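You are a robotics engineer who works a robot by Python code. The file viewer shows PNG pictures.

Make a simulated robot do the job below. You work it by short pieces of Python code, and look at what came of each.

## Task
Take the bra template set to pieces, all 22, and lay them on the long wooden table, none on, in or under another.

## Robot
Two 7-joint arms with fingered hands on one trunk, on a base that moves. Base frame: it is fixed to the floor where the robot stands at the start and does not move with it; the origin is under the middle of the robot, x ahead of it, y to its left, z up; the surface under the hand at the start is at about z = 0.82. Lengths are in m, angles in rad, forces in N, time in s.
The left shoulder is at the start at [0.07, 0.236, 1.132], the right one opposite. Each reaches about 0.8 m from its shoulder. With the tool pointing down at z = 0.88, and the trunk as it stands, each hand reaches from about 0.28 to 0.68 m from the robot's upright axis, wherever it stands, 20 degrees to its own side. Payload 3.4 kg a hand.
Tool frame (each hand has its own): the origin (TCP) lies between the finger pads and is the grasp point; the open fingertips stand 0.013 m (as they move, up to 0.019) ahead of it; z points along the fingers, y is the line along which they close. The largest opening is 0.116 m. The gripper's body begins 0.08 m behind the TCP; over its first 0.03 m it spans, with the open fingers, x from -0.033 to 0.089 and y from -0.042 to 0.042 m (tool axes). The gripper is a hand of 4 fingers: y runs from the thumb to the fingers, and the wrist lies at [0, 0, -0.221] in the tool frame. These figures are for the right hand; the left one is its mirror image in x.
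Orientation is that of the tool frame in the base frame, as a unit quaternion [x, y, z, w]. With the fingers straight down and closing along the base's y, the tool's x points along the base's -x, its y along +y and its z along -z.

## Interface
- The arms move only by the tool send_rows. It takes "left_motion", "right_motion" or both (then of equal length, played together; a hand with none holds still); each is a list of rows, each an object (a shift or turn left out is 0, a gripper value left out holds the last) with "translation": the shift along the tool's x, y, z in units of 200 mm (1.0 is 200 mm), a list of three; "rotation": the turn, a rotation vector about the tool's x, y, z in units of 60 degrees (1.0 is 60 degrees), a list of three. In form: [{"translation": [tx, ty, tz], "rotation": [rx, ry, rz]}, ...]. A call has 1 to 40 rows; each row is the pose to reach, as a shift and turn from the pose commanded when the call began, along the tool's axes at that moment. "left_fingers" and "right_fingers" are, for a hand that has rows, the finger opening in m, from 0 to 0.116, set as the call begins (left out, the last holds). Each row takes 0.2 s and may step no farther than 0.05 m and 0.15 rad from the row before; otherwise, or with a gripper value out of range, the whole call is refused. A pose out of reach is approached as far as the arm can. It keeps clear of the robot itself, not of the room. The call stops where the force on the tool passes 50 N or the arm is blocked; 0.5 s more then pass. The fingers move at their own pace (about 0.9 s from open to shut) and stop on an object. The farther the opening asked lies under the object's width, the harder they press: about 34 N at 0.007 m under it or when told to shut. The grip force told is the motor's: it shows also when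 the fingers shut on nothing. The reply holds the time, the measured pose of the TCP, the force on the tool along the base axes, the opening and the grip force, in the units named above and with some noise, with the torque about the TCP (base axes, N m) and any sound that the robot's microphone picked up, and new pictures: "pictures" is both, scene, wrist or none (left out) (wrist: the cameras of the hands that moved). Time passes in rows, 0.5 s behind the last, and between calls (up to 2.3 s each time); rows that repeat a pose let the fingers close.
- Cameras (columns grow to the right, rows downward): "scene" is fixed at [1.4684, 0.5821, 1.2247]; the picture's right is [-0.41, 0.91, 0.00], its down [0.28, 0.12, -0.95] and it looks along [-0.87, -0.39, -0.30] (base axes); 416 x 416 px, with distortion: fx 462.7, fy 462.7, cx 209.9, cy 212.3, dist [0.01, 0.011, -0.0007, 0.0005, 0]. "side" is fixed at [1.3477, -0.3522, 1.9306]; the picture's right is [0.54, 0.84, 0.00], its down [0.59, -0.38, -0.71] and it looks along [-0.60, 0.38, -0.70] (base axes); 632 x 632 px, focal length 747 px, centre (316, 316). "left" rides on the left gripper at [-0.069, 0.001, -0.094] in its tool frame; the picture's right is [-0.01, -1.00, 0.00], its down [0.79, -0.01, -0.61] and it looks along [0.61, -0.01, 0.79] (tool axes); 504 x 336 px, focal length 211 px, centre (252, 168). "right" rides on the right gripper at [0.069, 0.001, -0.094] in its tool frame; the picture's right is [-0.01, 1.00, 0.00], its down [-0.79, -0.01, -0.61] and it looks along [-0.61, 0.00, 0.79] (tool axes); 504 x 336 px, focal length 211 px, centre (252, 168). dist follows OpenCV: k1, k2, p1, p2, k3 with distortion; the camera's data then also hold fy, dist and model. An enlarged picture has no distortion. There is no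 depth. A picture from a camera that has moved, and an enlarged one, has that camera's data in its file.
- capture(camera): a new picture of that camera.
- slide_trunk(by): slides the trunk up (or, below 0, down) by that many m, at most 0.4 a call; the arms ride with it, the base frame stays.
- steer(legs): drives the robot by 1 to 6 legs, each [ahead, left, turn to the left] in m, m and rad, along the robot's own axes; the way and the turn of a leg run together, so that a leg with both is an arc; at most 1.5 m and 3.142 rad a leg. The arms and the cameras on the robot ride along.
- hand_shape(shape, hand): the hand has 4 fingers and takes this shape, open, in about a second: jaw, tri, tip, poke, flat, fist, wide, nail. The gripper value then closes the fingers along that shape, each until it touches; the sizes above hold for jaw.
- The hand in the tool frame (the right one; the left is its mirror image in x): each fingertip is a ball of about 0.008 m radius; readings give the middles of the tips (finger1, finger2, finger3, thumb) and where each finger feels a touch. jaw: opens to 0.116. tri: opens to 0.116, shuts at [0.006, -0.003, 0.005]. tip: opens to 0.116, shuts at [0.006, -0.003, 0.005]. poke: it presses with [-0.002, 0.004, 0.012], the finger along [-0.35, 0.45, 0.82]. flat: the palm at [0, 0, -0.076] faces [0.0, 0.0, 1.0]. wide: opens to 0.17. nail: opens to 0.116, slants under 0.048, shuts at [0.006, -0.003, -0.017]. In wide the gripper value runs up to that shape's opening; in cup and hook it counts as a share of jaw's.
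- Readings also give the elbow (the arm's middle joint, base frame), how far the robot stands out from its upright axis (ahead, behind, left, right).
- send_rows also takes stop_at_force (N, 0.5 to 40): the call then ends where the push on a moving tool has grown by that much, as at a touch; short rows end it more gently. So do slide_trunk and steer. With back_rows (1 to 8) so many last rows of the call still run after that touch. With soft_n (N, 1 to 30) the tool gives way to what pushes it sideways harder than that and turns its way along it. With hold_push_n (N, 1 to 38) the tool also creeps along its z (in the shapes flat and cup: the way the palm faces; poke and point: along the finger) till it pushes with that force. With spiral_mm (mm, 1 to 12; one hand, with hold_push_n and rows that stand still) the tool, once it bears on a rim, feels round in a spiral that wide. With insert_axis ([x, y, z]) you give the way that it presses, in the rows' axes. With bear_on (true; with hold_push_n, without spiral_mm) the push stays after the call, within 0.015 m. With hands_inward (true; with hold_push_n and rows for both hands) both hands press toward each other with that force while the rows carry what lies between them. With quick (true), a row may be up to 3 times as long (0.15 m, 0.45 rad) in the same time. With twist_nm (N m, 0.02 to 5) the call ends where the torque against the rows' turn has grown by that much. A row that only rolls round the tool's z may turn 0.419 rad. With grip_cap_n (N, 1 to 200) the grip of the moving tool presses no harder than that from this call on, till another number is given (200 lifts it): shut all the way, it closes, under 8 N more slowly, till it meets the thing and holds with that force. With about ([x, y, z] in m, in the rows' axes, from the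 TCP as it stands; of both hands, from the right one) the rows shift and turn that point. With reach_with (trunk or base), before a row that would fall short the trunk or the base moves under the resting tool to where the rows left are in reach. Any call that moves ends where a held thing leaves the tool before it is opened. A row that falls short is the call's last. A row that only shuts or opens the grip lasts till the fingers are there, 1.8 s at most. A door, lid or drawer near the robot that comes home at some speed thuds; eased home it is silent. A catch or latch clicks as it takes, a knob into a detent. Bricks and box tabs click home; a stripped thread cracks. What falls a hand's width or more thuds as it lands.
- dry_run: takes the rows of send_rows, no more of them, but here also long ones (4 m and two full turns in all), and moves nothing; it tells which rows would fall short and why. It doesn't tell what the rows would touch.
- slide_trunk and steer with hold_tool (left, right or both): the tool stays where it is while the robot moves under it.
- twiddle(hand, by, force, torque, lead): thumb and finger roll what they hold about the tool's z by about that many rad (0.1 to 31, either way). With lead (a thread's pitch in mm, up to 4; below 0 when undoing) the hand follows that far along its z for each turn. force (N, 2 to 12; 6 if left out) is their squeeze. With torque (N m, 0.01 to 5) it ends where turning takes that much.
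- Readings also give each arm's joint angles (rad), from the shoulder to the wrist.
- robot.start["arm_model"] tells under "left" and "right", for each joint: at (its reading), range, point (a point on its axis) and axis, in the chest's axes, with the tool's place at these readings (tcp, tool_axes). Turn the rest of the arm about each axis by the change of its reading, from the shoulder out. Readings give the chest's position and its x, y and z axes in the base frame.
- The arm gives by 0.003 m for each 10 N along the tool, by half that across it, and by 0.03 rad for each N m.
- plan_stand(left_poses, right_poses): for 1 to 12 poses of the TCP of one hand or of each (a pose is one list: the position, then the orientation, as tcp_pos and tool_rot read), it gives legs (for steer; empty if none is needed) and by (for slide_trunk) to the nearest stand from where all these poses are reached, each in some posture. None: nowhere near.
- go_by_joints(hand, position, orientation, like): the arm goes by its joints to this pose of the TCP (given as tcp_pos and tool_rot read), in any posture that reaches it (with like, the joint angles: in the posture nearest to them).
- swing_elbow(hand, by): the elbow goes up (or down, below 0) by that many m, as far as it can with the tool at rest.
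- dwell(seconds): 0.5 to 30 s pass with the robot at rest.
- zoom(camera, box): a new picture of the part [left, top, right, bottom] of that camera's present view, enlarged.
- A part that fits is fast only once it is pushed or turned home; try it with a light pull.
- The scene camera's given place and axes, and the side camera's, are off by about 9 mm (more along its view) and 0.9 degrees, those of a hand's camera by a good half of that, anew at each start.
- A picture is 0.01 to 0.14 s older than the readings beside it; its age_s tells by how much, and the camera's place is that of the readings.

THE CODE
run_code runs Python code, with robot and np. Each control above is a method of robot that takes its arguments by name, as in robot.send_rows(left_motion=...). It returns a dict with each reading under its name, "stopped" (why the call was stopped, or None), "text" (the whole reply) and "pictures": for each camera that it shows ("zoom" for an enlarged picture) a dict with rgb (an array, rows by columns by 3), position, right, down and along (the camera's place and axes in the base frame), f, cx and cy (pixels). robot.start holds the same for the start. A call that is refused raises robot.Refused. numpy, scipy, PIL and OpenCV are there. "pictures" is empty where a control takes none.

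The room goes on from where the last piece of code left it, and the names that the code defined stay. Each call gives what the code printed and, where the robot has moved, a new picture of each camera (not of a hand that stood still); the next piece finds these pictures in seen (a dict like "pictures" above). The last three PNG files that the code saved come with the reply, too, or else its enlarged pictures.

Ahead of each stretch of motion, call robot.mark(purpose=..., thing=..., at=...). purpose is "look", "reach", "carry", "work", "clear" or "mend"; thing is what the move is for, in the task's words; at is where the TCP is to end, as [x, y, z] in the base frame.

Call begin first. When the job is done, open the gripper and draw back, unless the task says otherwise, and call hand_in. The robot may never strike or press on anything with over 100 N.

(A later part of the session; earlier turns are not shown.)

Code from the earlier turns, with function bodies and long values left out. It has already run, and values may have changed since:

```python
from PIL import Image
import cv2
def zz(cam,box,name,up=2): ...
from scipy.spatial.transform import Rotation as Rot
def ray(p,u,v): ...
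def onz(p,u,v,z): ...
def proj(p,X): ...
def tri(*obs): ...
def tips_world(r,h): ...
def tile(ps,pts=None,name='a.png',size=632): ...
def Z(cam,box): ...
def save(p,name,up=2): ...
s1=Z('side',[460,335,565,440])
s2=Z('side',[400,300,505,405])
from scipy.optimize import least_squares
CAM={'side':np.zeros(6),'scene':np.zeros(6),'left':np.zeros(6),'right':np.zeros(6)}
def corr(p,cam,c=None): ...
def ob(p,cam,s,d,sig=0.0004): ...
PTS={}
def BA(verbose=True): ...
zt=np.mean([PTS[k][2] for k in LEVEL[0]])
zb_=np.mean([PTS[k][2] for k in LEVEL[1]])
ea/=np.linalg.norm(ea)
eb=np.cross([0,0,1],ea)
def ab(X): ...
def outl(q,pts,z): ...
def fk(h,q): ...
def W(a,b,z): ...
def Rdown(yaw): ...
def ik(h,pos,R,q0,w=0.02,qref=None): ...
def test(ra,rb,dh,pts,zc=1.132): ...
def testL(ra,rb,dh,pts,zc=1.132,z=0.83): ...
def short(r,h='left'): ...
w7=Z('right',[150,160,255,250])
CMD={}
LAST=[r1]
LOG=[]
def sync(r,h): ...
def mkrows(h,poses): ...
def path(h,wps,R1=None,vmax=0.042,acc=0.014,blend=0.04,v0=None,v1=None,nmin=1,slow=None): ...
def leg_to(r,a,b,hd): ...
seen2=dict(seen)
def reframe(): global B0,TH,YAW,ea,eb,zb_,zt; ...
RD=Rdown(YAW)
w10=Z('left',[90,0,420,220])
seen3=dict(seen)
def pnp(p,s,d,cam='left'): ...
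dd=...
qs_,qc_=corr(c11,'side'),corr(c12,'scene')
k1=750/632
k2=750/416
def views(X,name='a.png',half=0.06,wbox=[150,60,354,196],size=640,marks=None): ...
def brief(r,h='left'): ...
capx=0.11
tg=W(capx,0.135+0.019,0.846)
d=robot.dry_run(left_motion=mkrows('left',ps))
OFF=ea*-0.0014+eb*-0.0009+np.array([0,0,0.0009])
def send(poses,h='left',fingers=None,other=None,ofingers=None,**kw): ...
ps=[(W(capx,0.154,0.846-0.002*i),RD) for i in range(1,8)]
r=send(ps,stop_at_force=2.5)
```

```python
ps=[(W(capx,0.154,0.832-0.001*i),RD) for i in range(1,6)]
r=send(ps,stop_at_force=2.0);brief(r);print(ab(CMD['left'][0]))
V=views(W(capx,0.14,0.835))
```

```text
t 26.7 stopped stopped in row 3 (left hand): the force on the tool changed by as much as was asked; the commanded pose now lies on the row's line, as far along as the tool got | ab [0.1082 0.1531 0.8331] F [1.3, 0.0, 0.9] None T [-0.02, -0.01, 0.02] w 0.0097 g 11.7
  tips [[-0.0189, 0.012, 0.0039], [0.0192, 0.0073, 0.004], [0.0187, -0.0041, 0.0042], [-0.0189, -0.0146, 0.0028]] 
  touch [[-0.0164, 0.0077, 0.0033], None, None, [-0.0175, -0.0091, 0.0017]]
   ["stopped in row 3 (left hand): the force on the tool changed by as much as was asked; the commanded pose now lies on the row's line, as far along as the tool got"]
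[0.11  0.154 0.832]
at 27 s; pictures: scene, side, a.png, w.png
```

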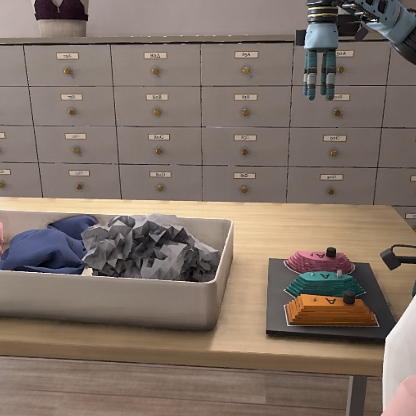

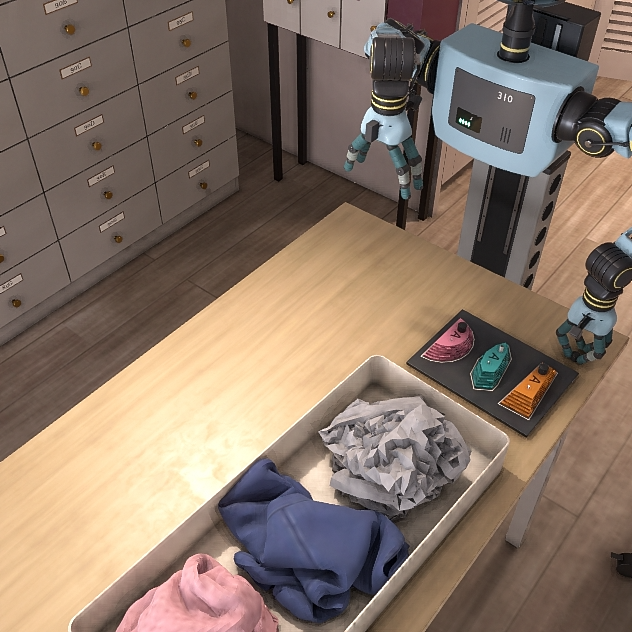

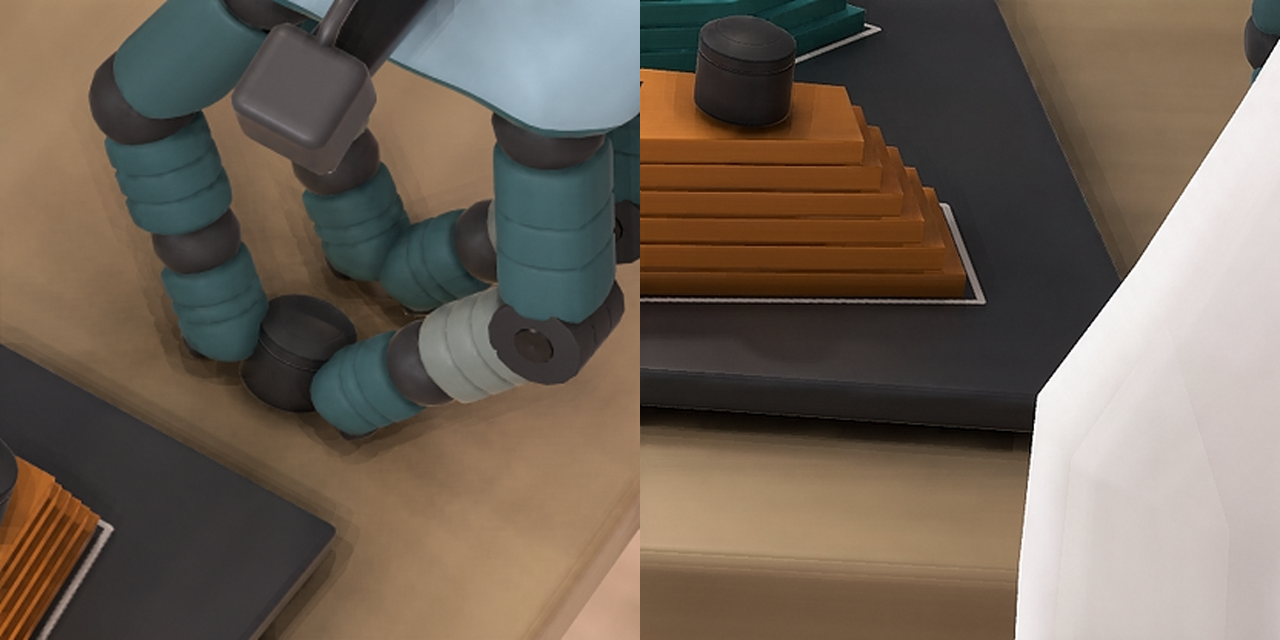

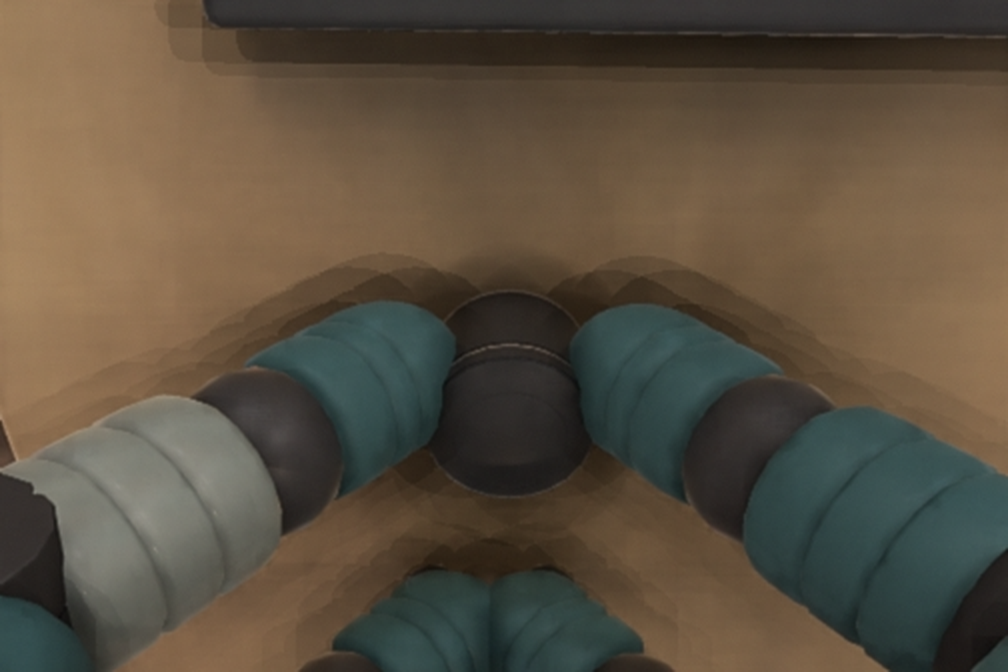

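```python
CMD['left']=(W(capx,0.154,0.8305),RD)
robot.mark(purpose='clear',thing='cap of the teal templates',at=W(capx,0.154,0.8305).tolist())
r=send([CMD['left']],fingers=0.036);brief(r)
g=W(0.088+0.001,0.026+0.0205,0.8747)
robot.mark(purpose='reach',thing='cap of the orange templates',at=g.tolist())
ps=path('left',[W(capx,0.154,0.90),g+[0,0,0.04],g],blend=[0.04,0.025],vmax=0.035,acc=0.012,v1=0.003)
r=send(ps);brief(r)
V=views(W(0.088,0.035,0.875))
```

```text
t 28.3 stopped None | ab [0.1074 0.1525 0.8337] F [0.0, -0.6, 1.5] [-0.05, -0.17, 0.75] T [-0.04, 0.01, 0.02] w 0.0358 g 0.0
  tips [[-0.0194, 0.0261, 0.0034], [0.0193, 0.0264, 0.0051], [0.0189, -0.0256, 0.0043], [-0.0185, -0.0263, 0.0046]] 
  touch [None, None, None, [-0.0223, -0.0277, 0.0135]]
t 30.6 stopped None | ab [0.0866 0.0453 0.8783] F [0.3, 0.1, 0.6] None T [-0.04, -0.01, -0.01] w 0.0358 g 0.1
  tips [[-0.0194, 0.0261, 0.0034], [0.0193, 0.0264, 0.0051], [0.0189, -0.0256, 0.0043], [-0.0186, -0.0249, 0.0054]] 
  touch None
at 31 s; pictures: scene, left, side, a.png, w.png
```

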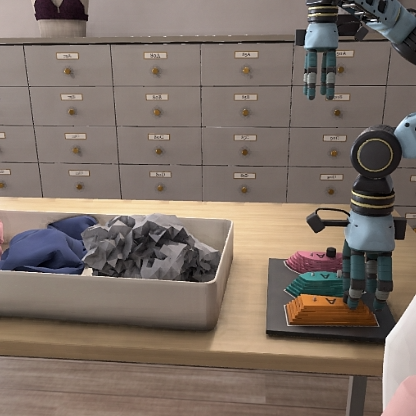

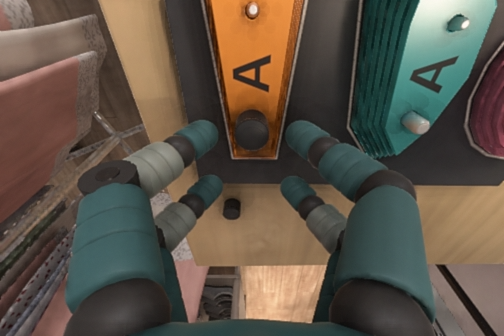

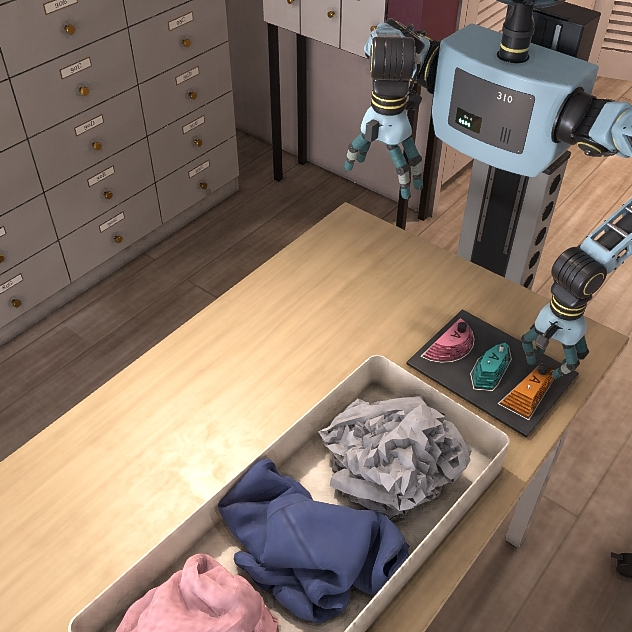

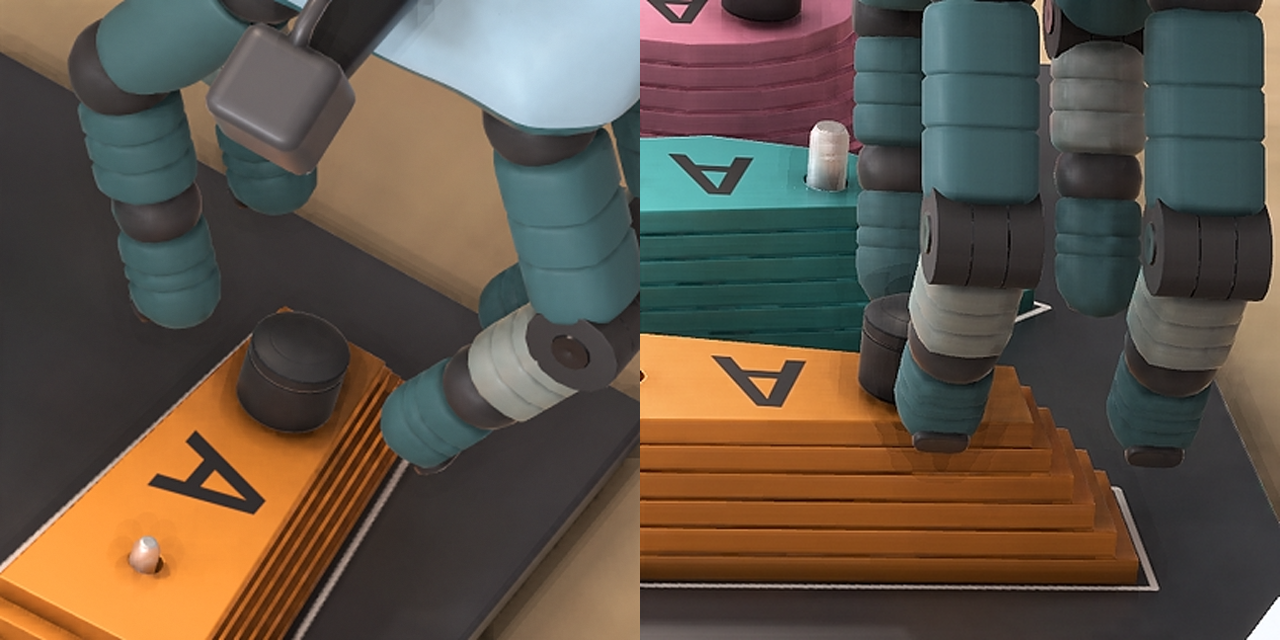

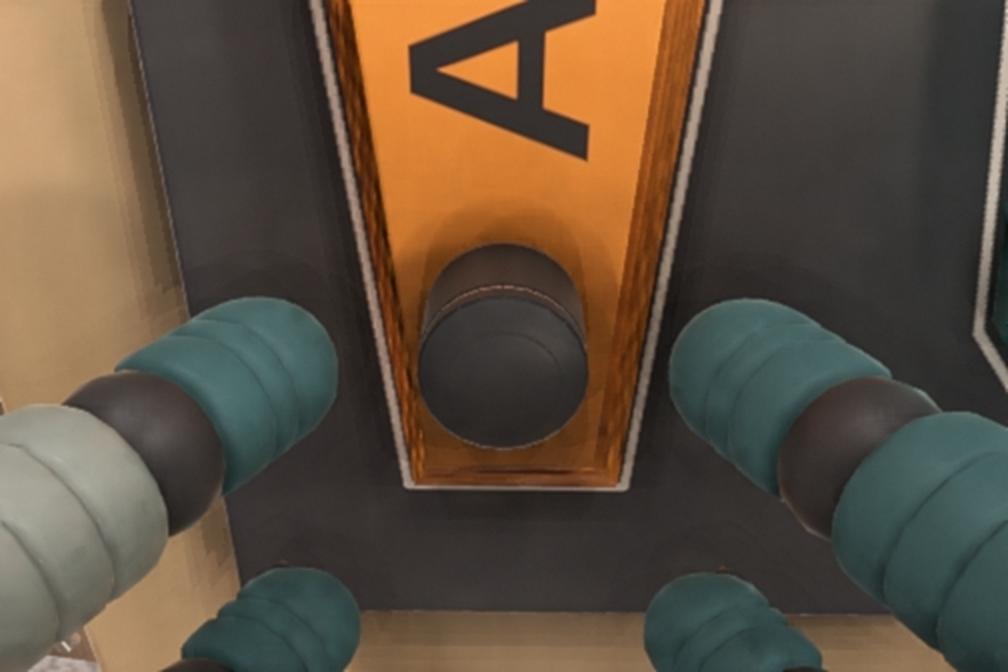

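```python
seen4=dict(seen);r4=LAST[0];V4=V
q1=corr(s1,'side');q2=corr(s2,'side')
oP=np.array(outl(q2,[(256,678),(371,728),(497,751),(627,743),(738,705),(826,643),(880,565),(896,473),(872,378)],zb_));print(oP.tolist(),ab(PTS['oP2']))
oT=np.array(outl(q1,[(167,651),(393,670),(458,600),(619,294),(585,128),(219,288),(127,467)],zb_));print(oT.tolist())
oO=np.array(outl(q1,[(461,826),(830,1021),(1176,457)],zb_));print(oO.tolist())
q7=corr(w7,'right');print(outl(q7,[(519,327),(411,337),(324,374),(677,458),(605,342)],zb_))
print('tops')
tP=np.array(outl(q2,[(421,513),(497,542),(575,554),(652,547),(725,524),(785,483),(822,429),(832,365),(822,312),(783,262),(728,220)],zt));print(tP.tolist())
tT=np.array(outl(q1,[(272,436),(414,444),(460,394),(558,205),(548,93),(447,119),(313,207),(252,322)],zt));print(tT.tolist())
tO=np.array(outl(q1,[(651,657),(873,770),(1113,401),(993,335)],zt));print(tO.tolist())
```

```text
[[-120.4, -69.5], [-99.8, -66.0], [-81.4, -56.5], [-66.4, -40.9], [-57.4, -21.7], [-54.1, -0.3], [-57.0, 20.6], [-66.5, 40.5], [-81.8, 56.8]] [-0.1202  0.0694  0.8308]
[[4.0, -71.8], [33.0, -51.4], [33.1, -32.1], [18.4, 42.3], [-5.2, 71.2], [-31.7, -0.3], [-21.8, -43.4]]
[[57.7, -71.5], [120.0, -66.9], [104.5, 71.2]]
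[[-23.0, 42.2], [-30.8, -0.2], [-22.0, -43.2], [70.5, 70.5], [-4.9, 70.5]]
tops
[[-108.2, -45.6], [-95.2, -42.7], [-84.1, -36.5], [-75.6, -26.9], [-69.5, -14.6], [-67.3, -0.3], [-69.4, 14.2], [-76.3, 27.8], [-84.3, 37.1], [-95.7, 42.8], [-108.2, 45.1]]
[[2.4, -47.2], [20.1, -33.8], [20.0, -19.9], [10.5, 25.9], [-3.7, 46.5], [-13.1, 30.5], [-19.0, -0.8], [-13.0, -28.7]]
[[70.6, -47.0], [107.6, -44.1], [98.5, 47.6], [77.3, 47.5]]
at 31 s; pictures: none, as the robot has not moved
```

```python
from scipy.ndimage import map_coordinates
hp=[(-120.3,69.4),(-99.9,66.0),(-81.6,56.5),(-66.5,40.7),(-57.2,21.2)]
OUT={'P':np.array([(a,-b) for a,b in hp]+[(-54.1,0)]+hp[::-1])/1000,
     'T':np.array([[4.0,-71.8],[33.0,-51.4],[33.1,-32.1],[18.4,42.3],[-5.2,71.2],[-23.3,42.6],[-31.5,-0.3],[-21.9,-43.3]])/1000,
     'O':np.array([[57.7,-71.5],[120.0,-66.9],[104.5,71.2],[70.5,71.2]])/1000}
def ridge_pts(p,q,win=4.0):
    im=p['rgb'].astype(float).min(axis=2);H,Wd=im.shape;res=[];s=q['f']/211.3
    for k,O in OUT.items():
        for i in range(len(O)):
            A=W(*O[i],zb_);B=W(*O[(i+1)%len(O)],zb_);L=np.linalg.norm(B-A)
            if min((A-q['position'])@q['along'],(B-q['position'])@q['along'])<0.03: continue
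            uv=proj(q,[A,B]);t=uv[1]-uv[0];t/=np.linalg.norm(t);n=np.array([-t[1],t[0]])
            for f in np.arange(0.003,L-0.003,0.003)/L:
                X=A+(B-A)*f;c=proj(q,X)[0]
                if not(8<c[0]<Wd-8 and 8<c[1]<H-8): continue
                w=max(1.6*s,0.0014*q['f']/np.linalg.norm(X-q['position']))
                ds=np.arange(-win*s,win*s+0.01,0.1*s)
                def prof(o): return np.mean([map_coordinates(im,(c+np.outer(ds+o,n)+t*e*s-0.5)[:,::-1].T,order=1,mode='nearest') for e in(-1,0,1)],0)
                c0,cl,cr=prof(0),prof(-w),prof(w);resp=c0-(cl+cr)/2;j=np.argmax(resp)
                if 0<j<len(ds)-1 and c0[j]-max(cl[j],cr[j])>22 and resp[j]>28:
                    res.append((k,i,c+ds[j]*n))
    return res
def linres(q,pts):
    out=[];cache={}
    for k,i,uv in pts:
        if (k,i) not in cache:
            O=OUT[k];e=proj(q,[W(*O[i],zb_),W(*O[(i+1)%len(O)],zb_)]);t=e[1]-e[0];t/=np.linalg.norm(t);cache[k,i]=(e[0],np.array([-t[1],t[0]]))
        a,n=cache[k,i];out.append((uv-a)@n*211.3/q['f'])
    return np.array(out)
def fitcam(p,c0,srot=0.01,show=None):
    c=c0.copy()
    for win in (7,3,2):
        pts=ridge_pts(p,corr(p,'left',c),win)
        f=lambda c:np.r_[linres(corr(p,'left',c),pts)/0.4,(c[:3]-c0[:3])/srot,(c[3:]-c0[3:])/0.004]
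        s=least_squares(f,c,loss='cauchy',x_scale=0.01);c=s.x
    q=corr(p,'left',c);e=linres(q,pts)
    if show:
        im=cv2.resize(p['rgb'],None,fx=3,fy=3,interpolation=cv2.INTER_CUBIC)
        for k,O in OUT.items(): cv2.polylines(im,[(proj(q,[W(*o,zb_) for o in O])*3*16).astype(np.int32)],True,(255,0,0),1,cv2.LINE_AA,4)
        for _,_,uv in pts: cv2.circle(im,tuple((uv*3).astype(int)),2,(0,255,0),-1)
        Image.fromarray(im).save(show)
    return q,c,len(pts),float(np.median(abs(e)))
for p,n in((seen2['left'],'c.png'),(seen3['left'],'a.png'),(seen4['left'],'b.png')):
    q,c,n_,e=fitcam(p,np.array([0.005,-0.002,-0.004,-0.002,-0.002,-0.002]),show=n);print(c,n_,e,ab(q['position']),ab(p['position']))
```

```text
[ 0.0034 -0.0285 -0.0191  0.007  -0.0019 -0.0038] 93 0.1023694928050735 [-0.0488  0.0186  1.146 ] [-0.0419  0.0225  1.1441]
[-0.0055 -0.0267 -0.015   0.0021 -0.0053 -0.0037] 143 0.19388681421551737 [ 0.0015 -0.0451  1.0195] [ 0.0035 -0.0386  1.0198]
[-0.003  -0.0032 -0.004  -0.0029 -0.0025 -0.0024] 126 0.21414196119391096 [ 0.0893 -0.0282  0.9718] [ 0.0863 -0.0248  0.9714]
at 31 s; pictures: c.png, a.png, b.png
```

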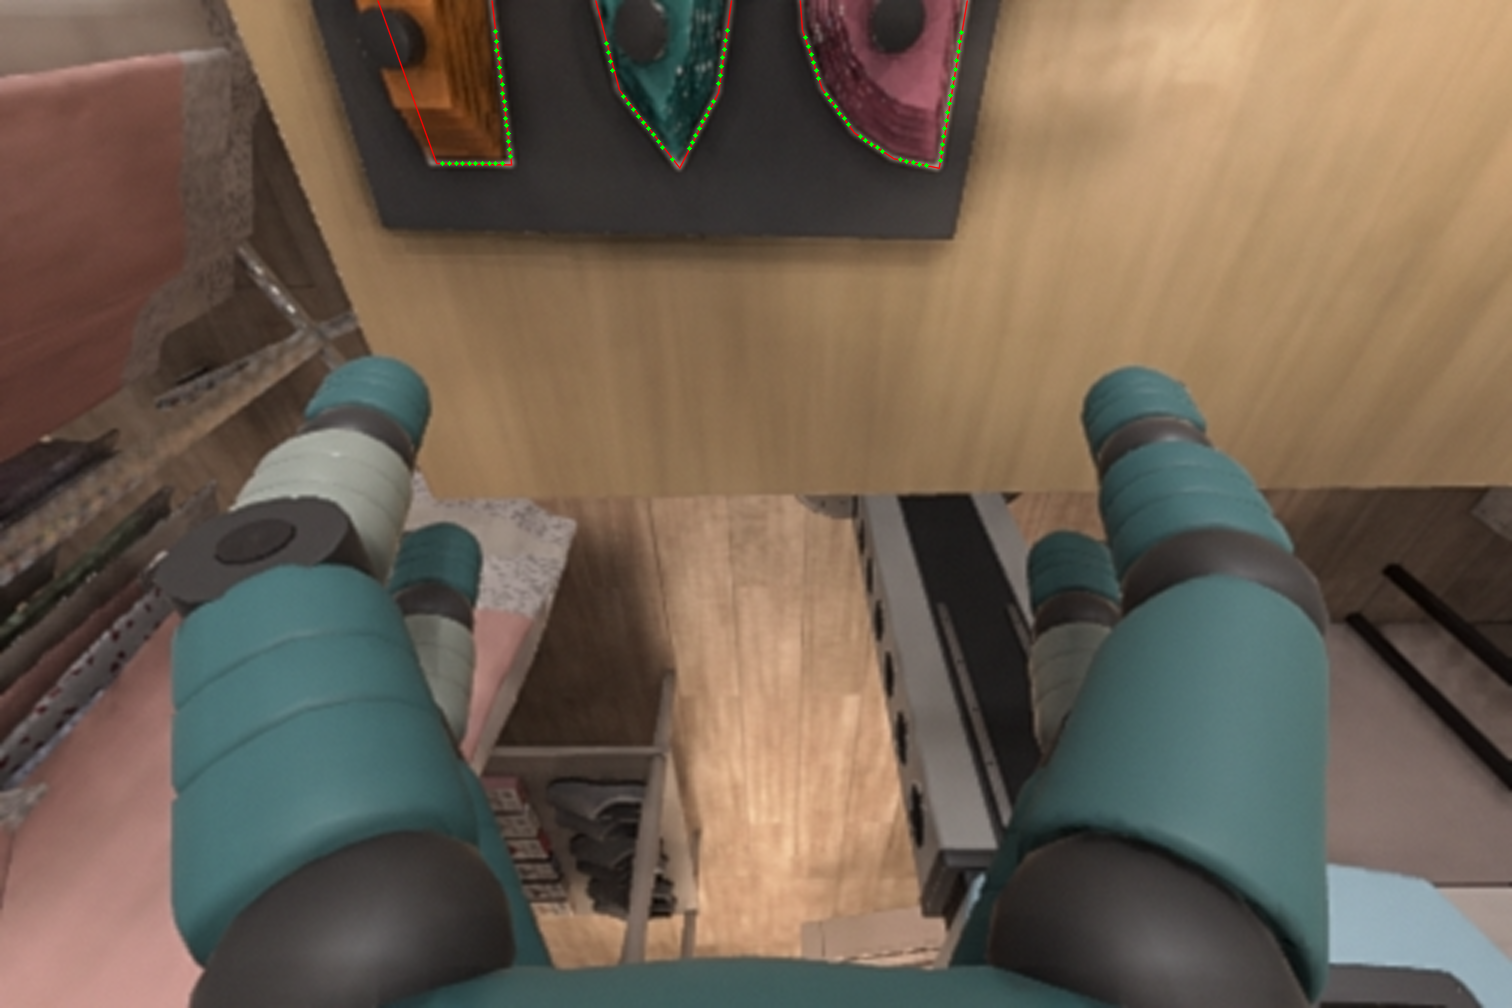

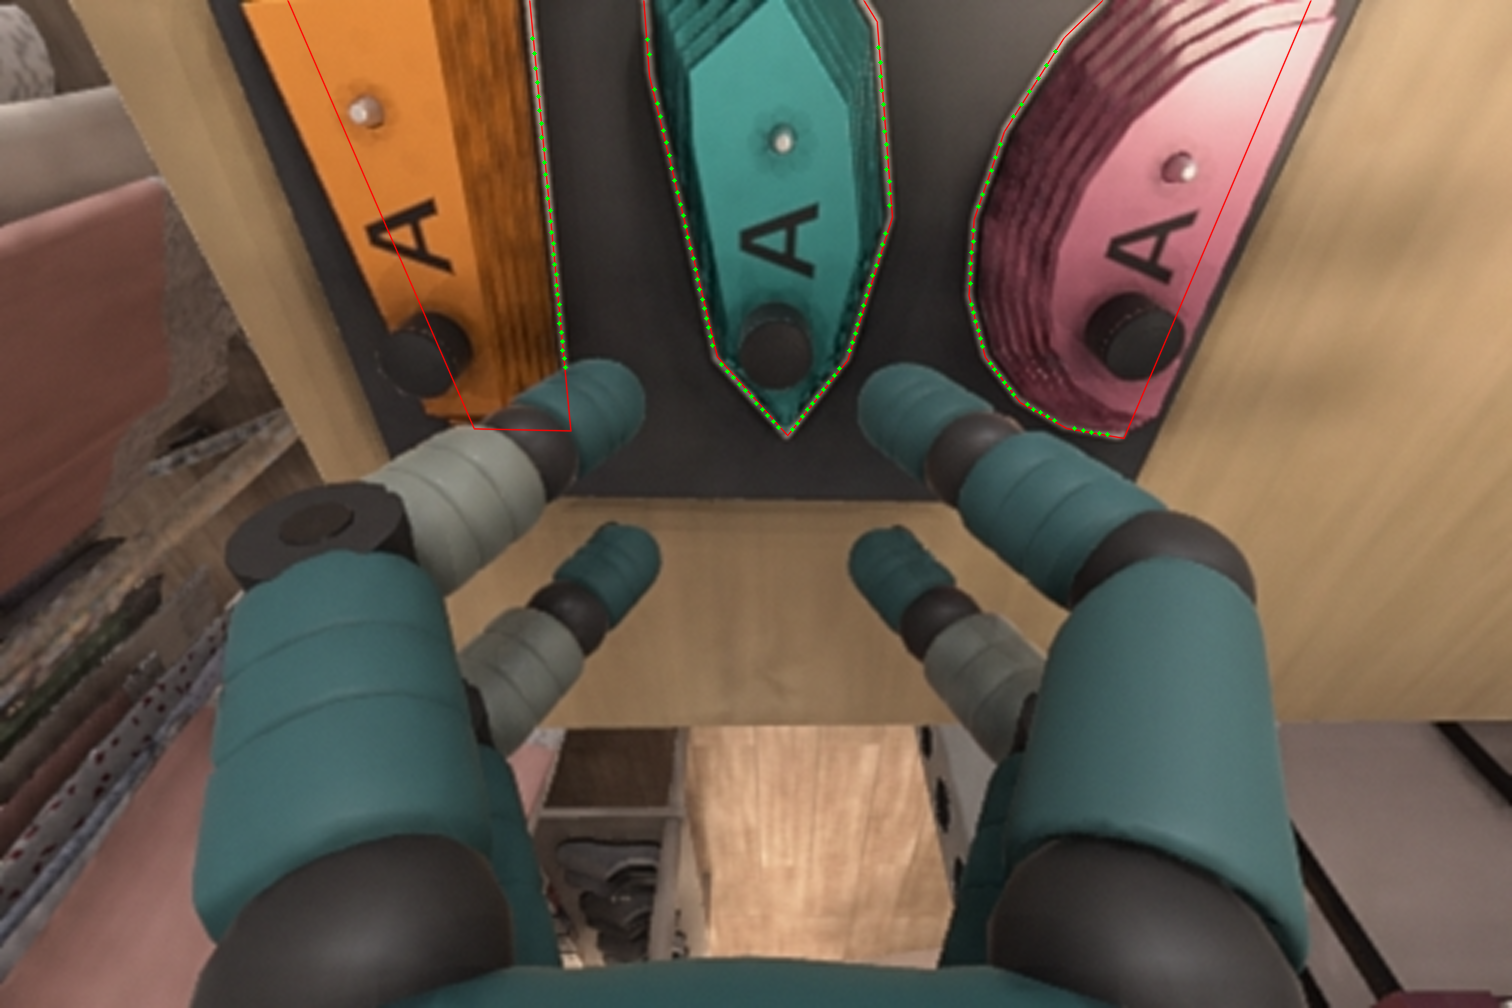

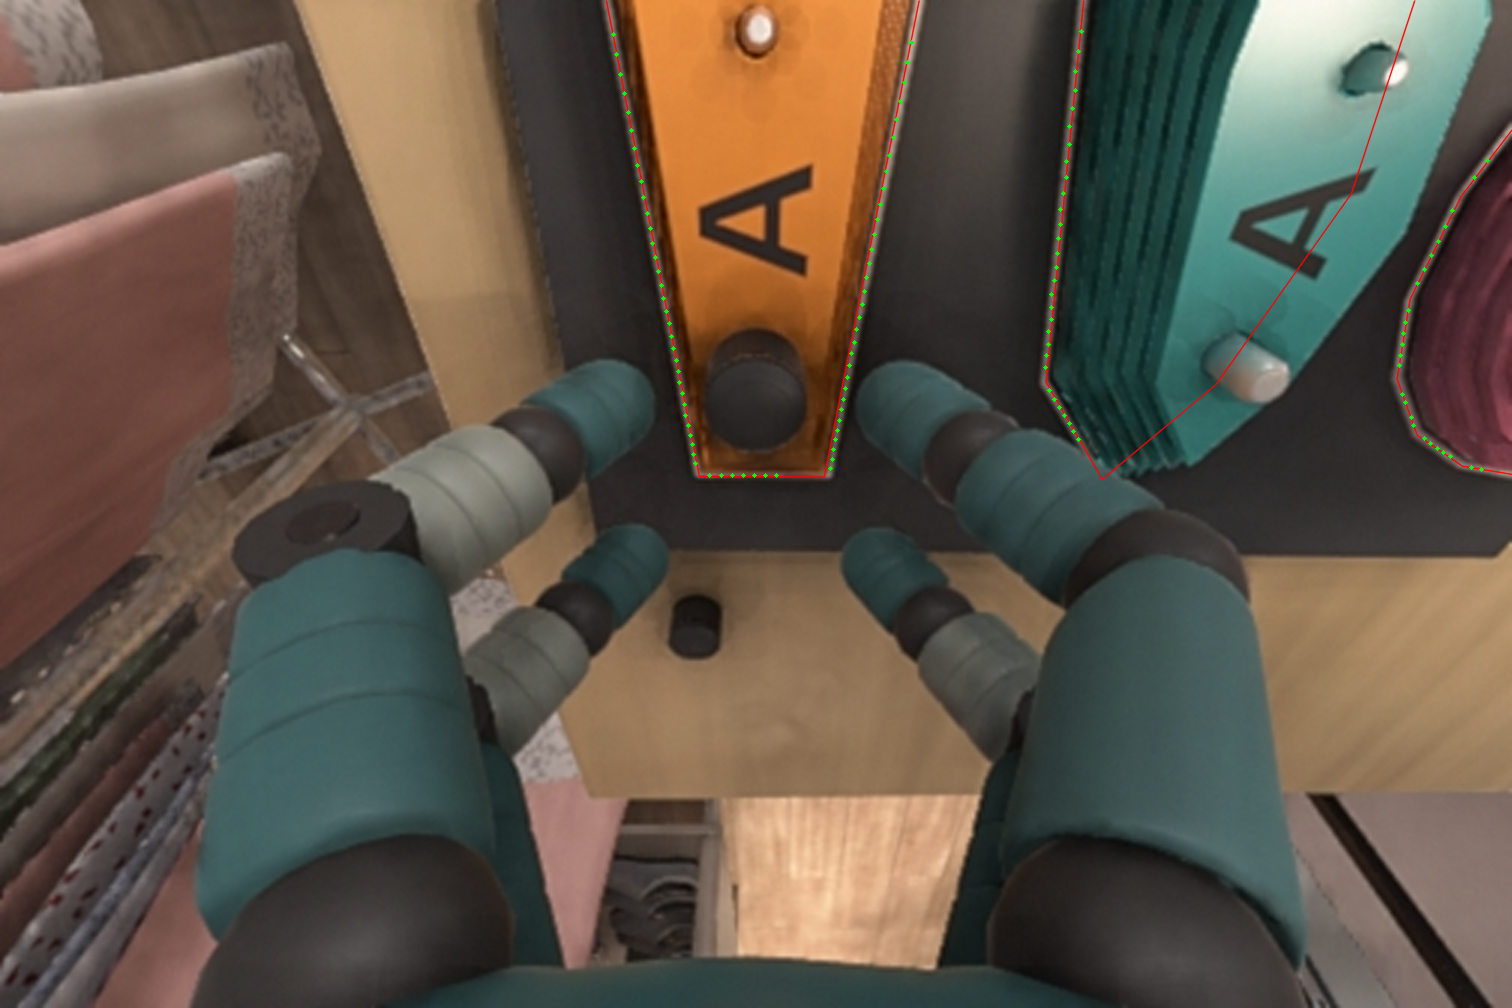

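```python
pics=[seen2['left'],seen3['left'],seen4['left']]
RP=[]
for p in pics:
    q,c,_,_=fitcam(p,np.array([0.005,-0.002,-0.004,-0.002,-0.002,-0.002]));RP.append(ridge_pts(p,q,2))
OUT0={k:v.copy() for k,v in OUT.items()};nv=[len(OUT0[k]) for k in 'PTO']
extra={1:(w10,3,{k:dd[k] for k in('pinO','pinT','pinP')}),2:(seen4['left'],3,{'pinO':(759,29),'pinT':(1396,72)})}
def unpack(x):
    m=x[:6];per=x[6:24].reshape(3,6);dv=x[24:].reshape(-1,2);i=0
    for k,n in zip('PTO',nv): OUT[k]=OUT0[k]+dv[i:i+n];i+=n
    return m,per,dv
def f(x):
    m,per,dv=unpack(x);o=[]
    for i,p in enumerate(pics):
        o.append(linres(corr(p,'left',m+per[i]),RP[i])/0.5)
        if i in extra:
            pp,s,d=extra[i];q=corr(pp,'left',m+per[i])
            o.append(np.ravel([(proj(q,PTS[k])[0]*s-d[k])/s*211.3/q['f'] for k in d])/0.35)
    return np.r_[np.concatenate(o),m[:3]/0.006,m[3:]/0.004,np.ravel(per[:,:3])/0.0015,np.ravel(per[:,3:])/0.001,dv.ravel()/0.0003]
s=least_squares(f,np.zeros(24+2*sum(nv)),x_scale=0.003)
m,per,dv=unpack(s.x);print(m,'\n',per,'\n',(dv*1000).round(1).tolist());MOUNT=m.copy()
qw=corr(w10,'left',m+per[1]);print(ab(qw['position']))
# fingertips seen by the two fixed cameras in stance 3, in the camera's frame
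for n,o in dict(f1=[(qw,338/2,410/2),(qs_,381/k1,362/k1),(qc_,402/k2,300/k2)],th=[(qw,642/2,414/2),(qs_,207/k1,264/k1),(qc_,361/k2,165/k2)],
   f2=[(qw,362/2,570/2),(qc_,652/k2,313/k2)],f3=[(qw,625/2,573/2),(qs_,273/k1,186/k1),(qc_,594/k2,170/k2)]).items():
    X,e=tri(*o);print(n,ab(X),e,ab(X)-ab(qw['position']))
print('now',ab(corr(pics[2],'left',m+per[2])['position']))
```

```text
[ 0.0045 -0.0075 -0.0078 -0.0012 -0.0022 -0.002 ] 
 [[ 0.0001  0.0007 -0.0005  0.0006  0.     -0.0005]
 [-0.0001 -0.0009 -0.0002 -0.0003 -0.0015  0.0007]
 [ 0.0002 -0.0002  0.0002 -0.0004  0.0013 -0.0003]] 
 [[-0.0, -0.0], [0.0, -0.0], [0.0, -0.0], [-0.3, 0.1], [-0.3, 0.1], [-0.2, 0.0], [-0.1, -0.0], [-0.0, 0.0], [-0.0, -0.1], [-0.0, -0.1], [-0.0, 0.0], [0.0, 0.0], [-0.0, -0.0], [-0.7, -0.1], [0.0, 0.1], [-0.2, 0.1], [-0.1, 0.0], [0.2, 0.1], [0.1, 0.0], [-0.4, 0.0], [-0.2, -0.0], [-0.2, 0.1], [-1.7, -0.0]]
[ 0.005  -0.0424  1.0186]
f1 [0.0323 0.0117 0.9187] [0.0001, 0.0002, 0.0002] [ 0.0272  0.0541 -0.0999]
th [-0.0204  0.0113  0.9198] [0.0003, 0.0003, 0.0001] [-0.0255  0.0537 -0.0988]
f2 [0.0324 0.0489 0.9185] [0.0004, 0.0004] [ 0.0274  0.0913 -0.1001]
f3 [-0.0227  0.0485  0.9197] [0.0004, 0.0005, 0.0] [-0.0277  0.0909 -0.0989]
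now [ 0.088  -0.0269  0.9727]
at 31 s; pictures: none, as the robot has not moved
```

```python
CAM['left']=MOUNT.copy()
C2T=RD.inv().apply(ea*0.0004+eb*0.0725+np.array([0,0,-0.0952]))
def fix(show=None,verbose=True):
    p=robot.capture(camera='left')['pictures']['left']
    q,c,n,e=fitcam(p,MOUNT,srot=0.001,show=show)
    X=q['position']+Rot.from_quat(LAST[0]['left_tool_rot']).apply(C2T)
    if verbose: print('fix',ab(X),'n',n,'res',round(e,2),'| cmd',ab(CMD['left'][0]),'| reading-OFF',ab(np.array(LAST[0]['left_tcp_pos'])-OFF))
    return X,q,p,n,e
X=fix()[0]
CMD['left']=(X,RD)
g=W(0.0884,0.0458,0.8750)
robot.mark(purpose='work',thing='cap of the orange templates',at=(g+[0,0,0.018]).tolist())
r=send([(g,RD)]*3,fingers=0.0,grip_cap_n=20);brief(r)
ps=[(g+[0,0,0.0015*i],RD) for i in range(1,7)]
r=send(ps,stop_at_force=11);brief(r)
V=views(W(0.088,0.035,0.865))
```

```text
fix [0.0886 0.0459 0.8778] n 125 res 0.1 | cmd [0.089  0.0465 0.8747] | reading-OFF [0.088  0.0462 0.8774]
t 31.7 stopped None | ab [0.0862 0.0446 0.8738] F [0.5, 0.4, 0.2] [-0.22, -0.08, -0.18] T [-0.01, -0.02, 0.0] w 0.013 g 0.1
  tips [[-0.018, 0.0171, 0.0052], [0.0192, 0.0125, 0.005], [0.0188, -0.0151, 0.0033], [-0.0187, -0.0147, 0.0048]] 
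  touch [[-0.0187, 0.0101, 0.0039], None, None, [-0.0198, -0.008, 0.0046]]
t 33.5 stopped None | ab [0.0869 0.0463 0.8847] F [0.2, 1.4, 0.8] None T [0.05, -0.03, 0.05] w 0.0111 g 9.1
  tips [[-0.0191, 0.0142, 0.0037], [0.0191, 0.0035, 0.0024], [0.019, -0.0069, 0.0028], [-0.0195, -0.0138, 0.004]] 
  touch [[-0.0196, 0.0084, 0.0027], None, None, [-0.0206, -0.0082, 0.0034]]
   ['heard: pop']
at 34 s; pictures: scene, left, side, a.png, w.png
```

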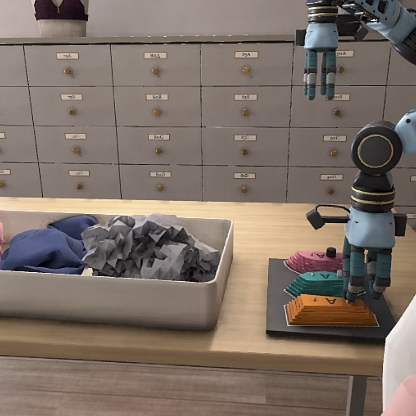

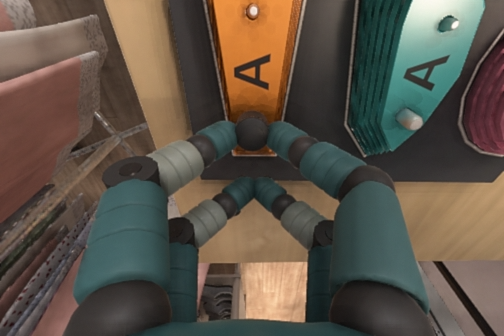

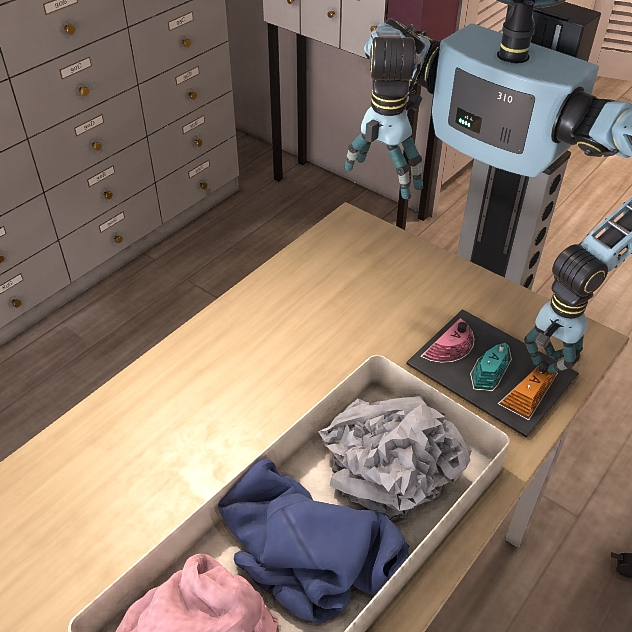

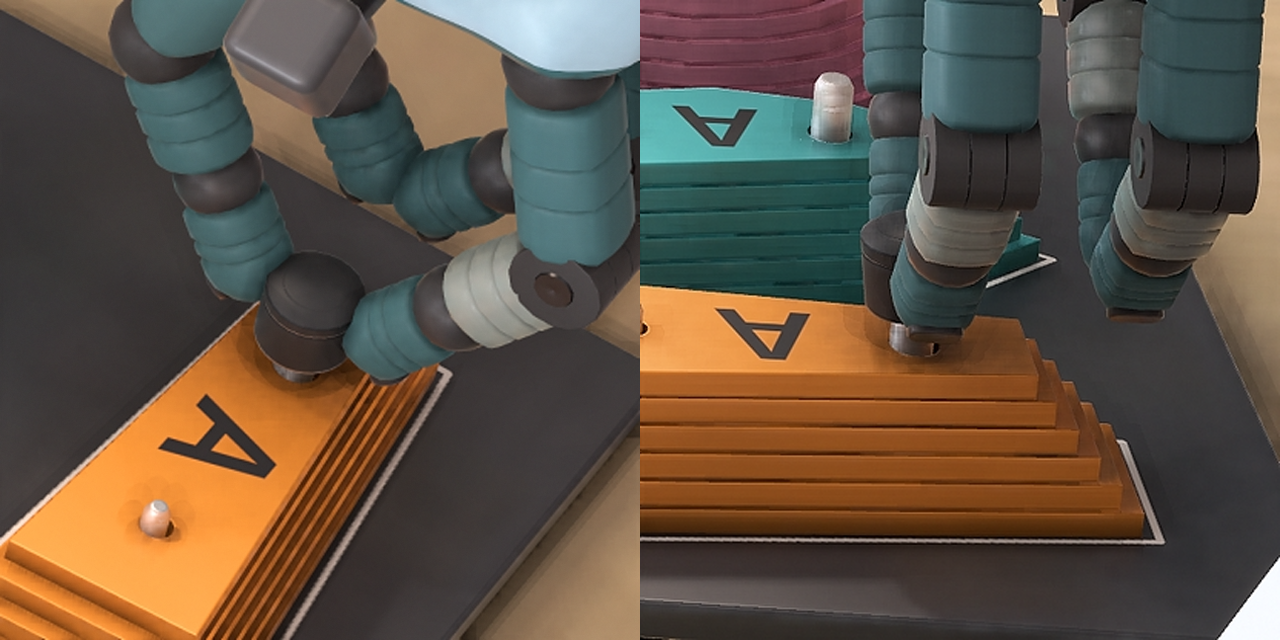

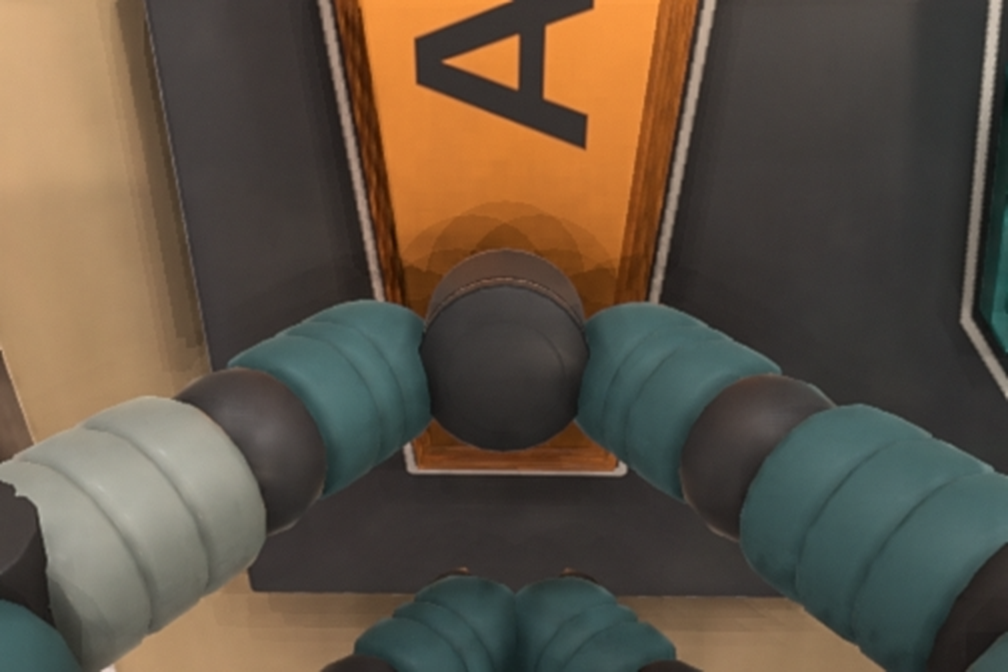

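```python
def place_cap(name,b,z=0.8355):
    p=ab(CMD['left'][0]);tg=W(capx,b+0.019,z)
    robot.mark(purpose='carry',thing=name,at=tg.tolist())
    ps=path('left',[W(p[0],p[1],0.918),W(capx,b+0.019,0.895),tg],blend=[0.017,0.035],vmax=0.04,acc=0.012,v1=0.002,slow=(0.010,0.008,0.004,0.004))
    r=send(ps,grip_cap_n=12);brief(r)
    if r['stopped']: raise RuntimeError('stopped')
    robot.mark(purpose='clear',thing=name,at=tg.tolist())
    r=send([CMD['left']],fingers=0.036);brief(r)
place_cap('cap of the orange templates',0.173)
g=W(-0.088,0.018+0.019,0.8750)
robot.mark(purpose='reach',thing='cap of the pink templates',at=g.tolist())
ps=path('left',[W(capx,0.192,0.905),g+[0,0,0.045],g],blend=[0.04,0.028],vmax=0.04,acc=0.012,v1=0.003)
r=send(ps);brief(r)
X=fix()[0]
V=views(W(-0.088,0.035,0.865))
```

```text
t 36.1 stopped None | ab [0.1083 0.1927 0.8351] F [0.5, -0.6, -0.2] None T [0.0, -0.01, -0.01] w 0.0106 g 5.2
  tips [[-0.0191, 0.0142, 0.0037], [0.0193, 0.0042, 0.0036], [0.019, -0.0069, 0.0028], [-0.0195, -0.0138, 0.004]] 
  touch [[-0.0203, 0.0096, 0.0034], None, None, [-0.02, -0.0076, 0.0029]]
t 37.3 stopped None | ab [0.1082 0.1926 0.8351] F [0.6, 0.5, 0.1] [-0.11, 0.14, 0.07] T [0.04, -0.01, -0.01] w 0.0366 g 0.0
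  tips [[-0.0186, 0.026, 0.0042], [0.019, 0.0256, 0.0032], [0.0186, -0.0243, 0.0034], [-0.0192, -0.0263, 0.0035]] 
  touch None
t 40.3 stopped None | ab [-0.0895  0.0383  0.8753] F [0.5, 0.3, -1.1] None T [-0.01, -0.01, -0.03] w 0.0366 g 0.0
  tips [[-0.0186, 0.026, 0.0042], [0.019, 0.0256, 0.0032], [0.0186, -0.0243, 0.0034], [-0.0192, -0.0263, 0.0035]] 
  touch None
fix [-0.0877  0.0378  0.8744] n 101 res 0.1 | cmd [-0.088  0.037  0.875] | reading-OFF [-0.0881  0.0392  0.8744]
at 40 s; pictures: scene, left, side, a.png, w.png
```

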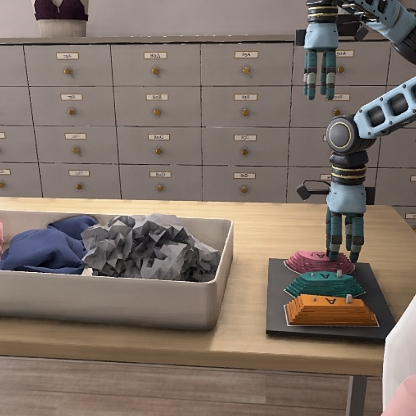

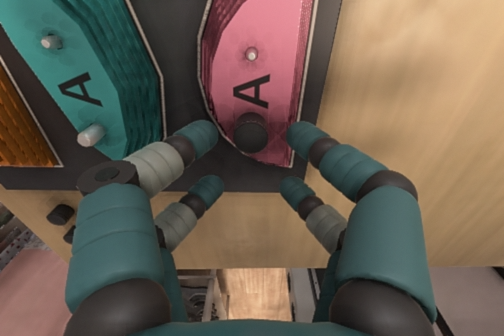

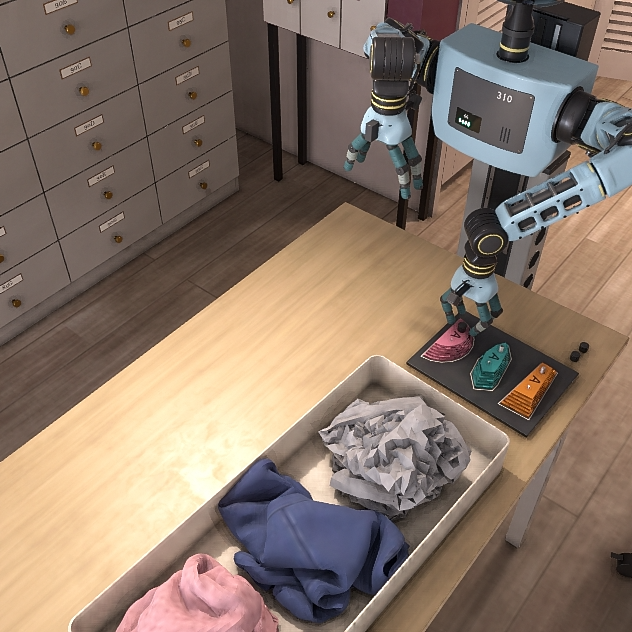

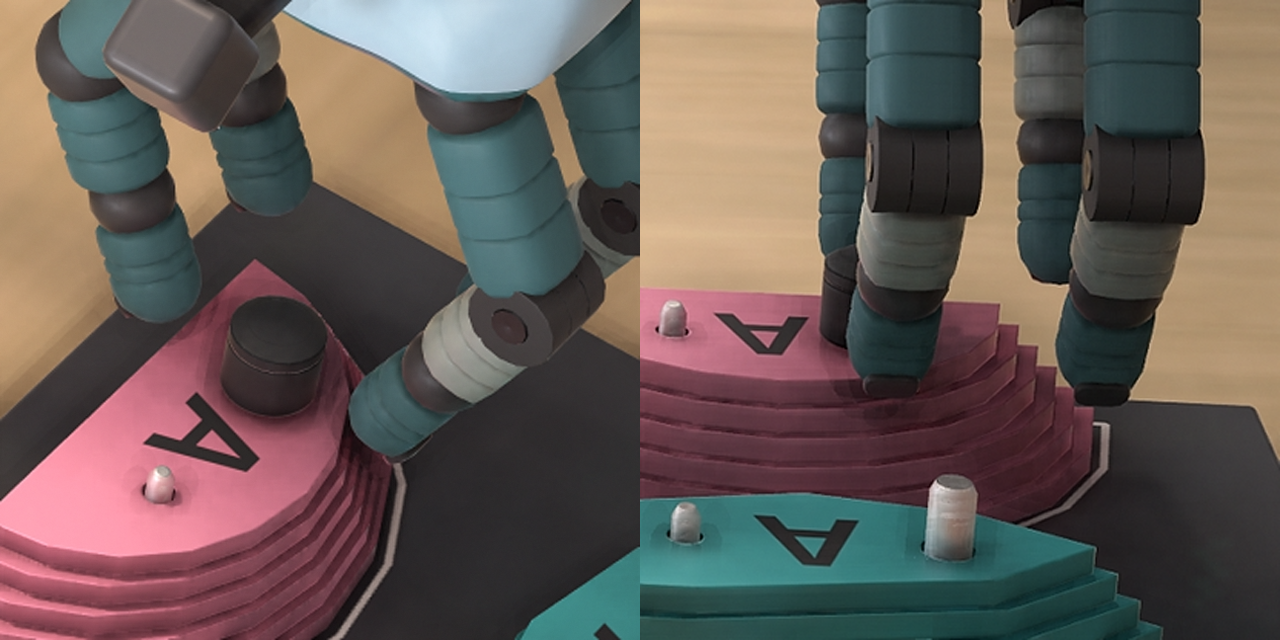

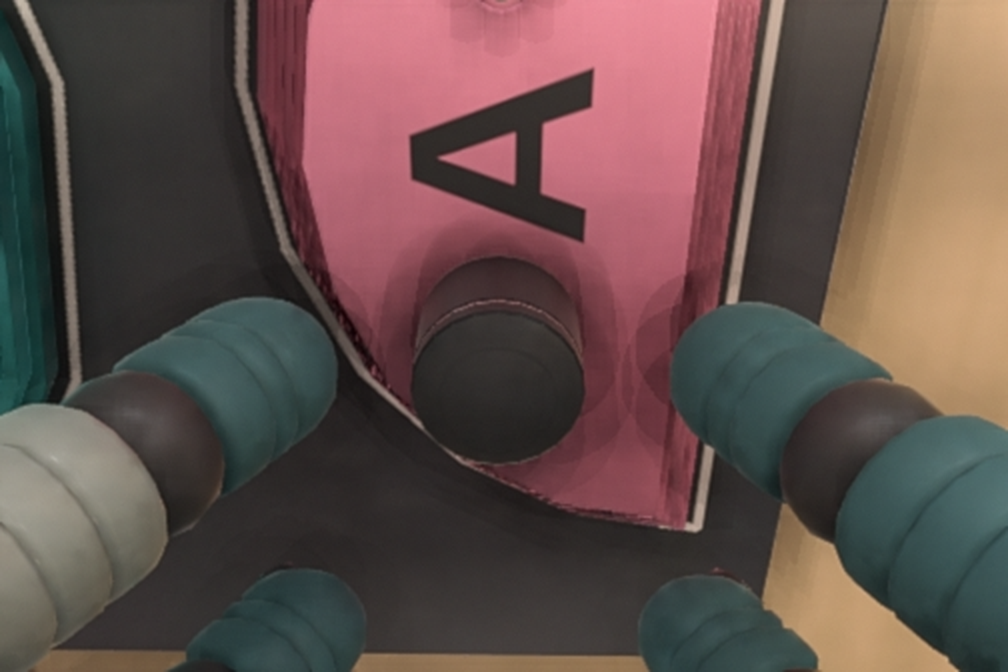

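```python
g=CMD['left'][0]
robot.mark(purpose='work',thing='cap of the pink templates',at=(g+[0,0,0.010]).tolist())
r=send([(g,RD)],fingers=0.0,grip_cap_n=20);brief(r)
ps=[(g+[0,0,0.002*i],RD) for i in range(1,6)]
r=send(ps,stop_at_force=11);brief(r)
V=views(W(-0.088,0.035,0.865))
```

```text
t 42.2 stopped None | ab [-0.0891  0.0385  0.8752] F [-1.1, -0.4, 0.4] [-0.47, -0.21, 0.25] T [0.0, 0.03, -0.04] w 0.0085 g 13.5
  tips [[-0.0187, 0.0168, 0.0046], [0.0188, 0.0066, 0.0053], [0.0183, -0.0071, 0.0041], [-0.0188, -0.0156, 0.0055]] 
  touch [None, None, None, [-0.0194, -0.0109, 0.007]]
t 44.2 stopped stopped in row 5 (left hand): the held thing left the tool; the commanded pose is now the measured one | ab [-0.0888  0.0372  0.8844] F [-0.5, -0.6, 0.8] None T [0.0, 0.03, -0.04] w 0.0001 g 0.0
  tips [[-0.0185, 0.0075, 0.0038], [0.0188, 0.0066, 0.0053], [0.0183, -0.0071, 0.0041], [-0.018, -0.008, 0.0037]] 
  touch None
   ['heard: pop', 'stopped in row 5 (left hand): the held thing left the tool; the commanded pose is now the measured one']
at 45 s; pictures: scene, left, side, a.png, w.png
```

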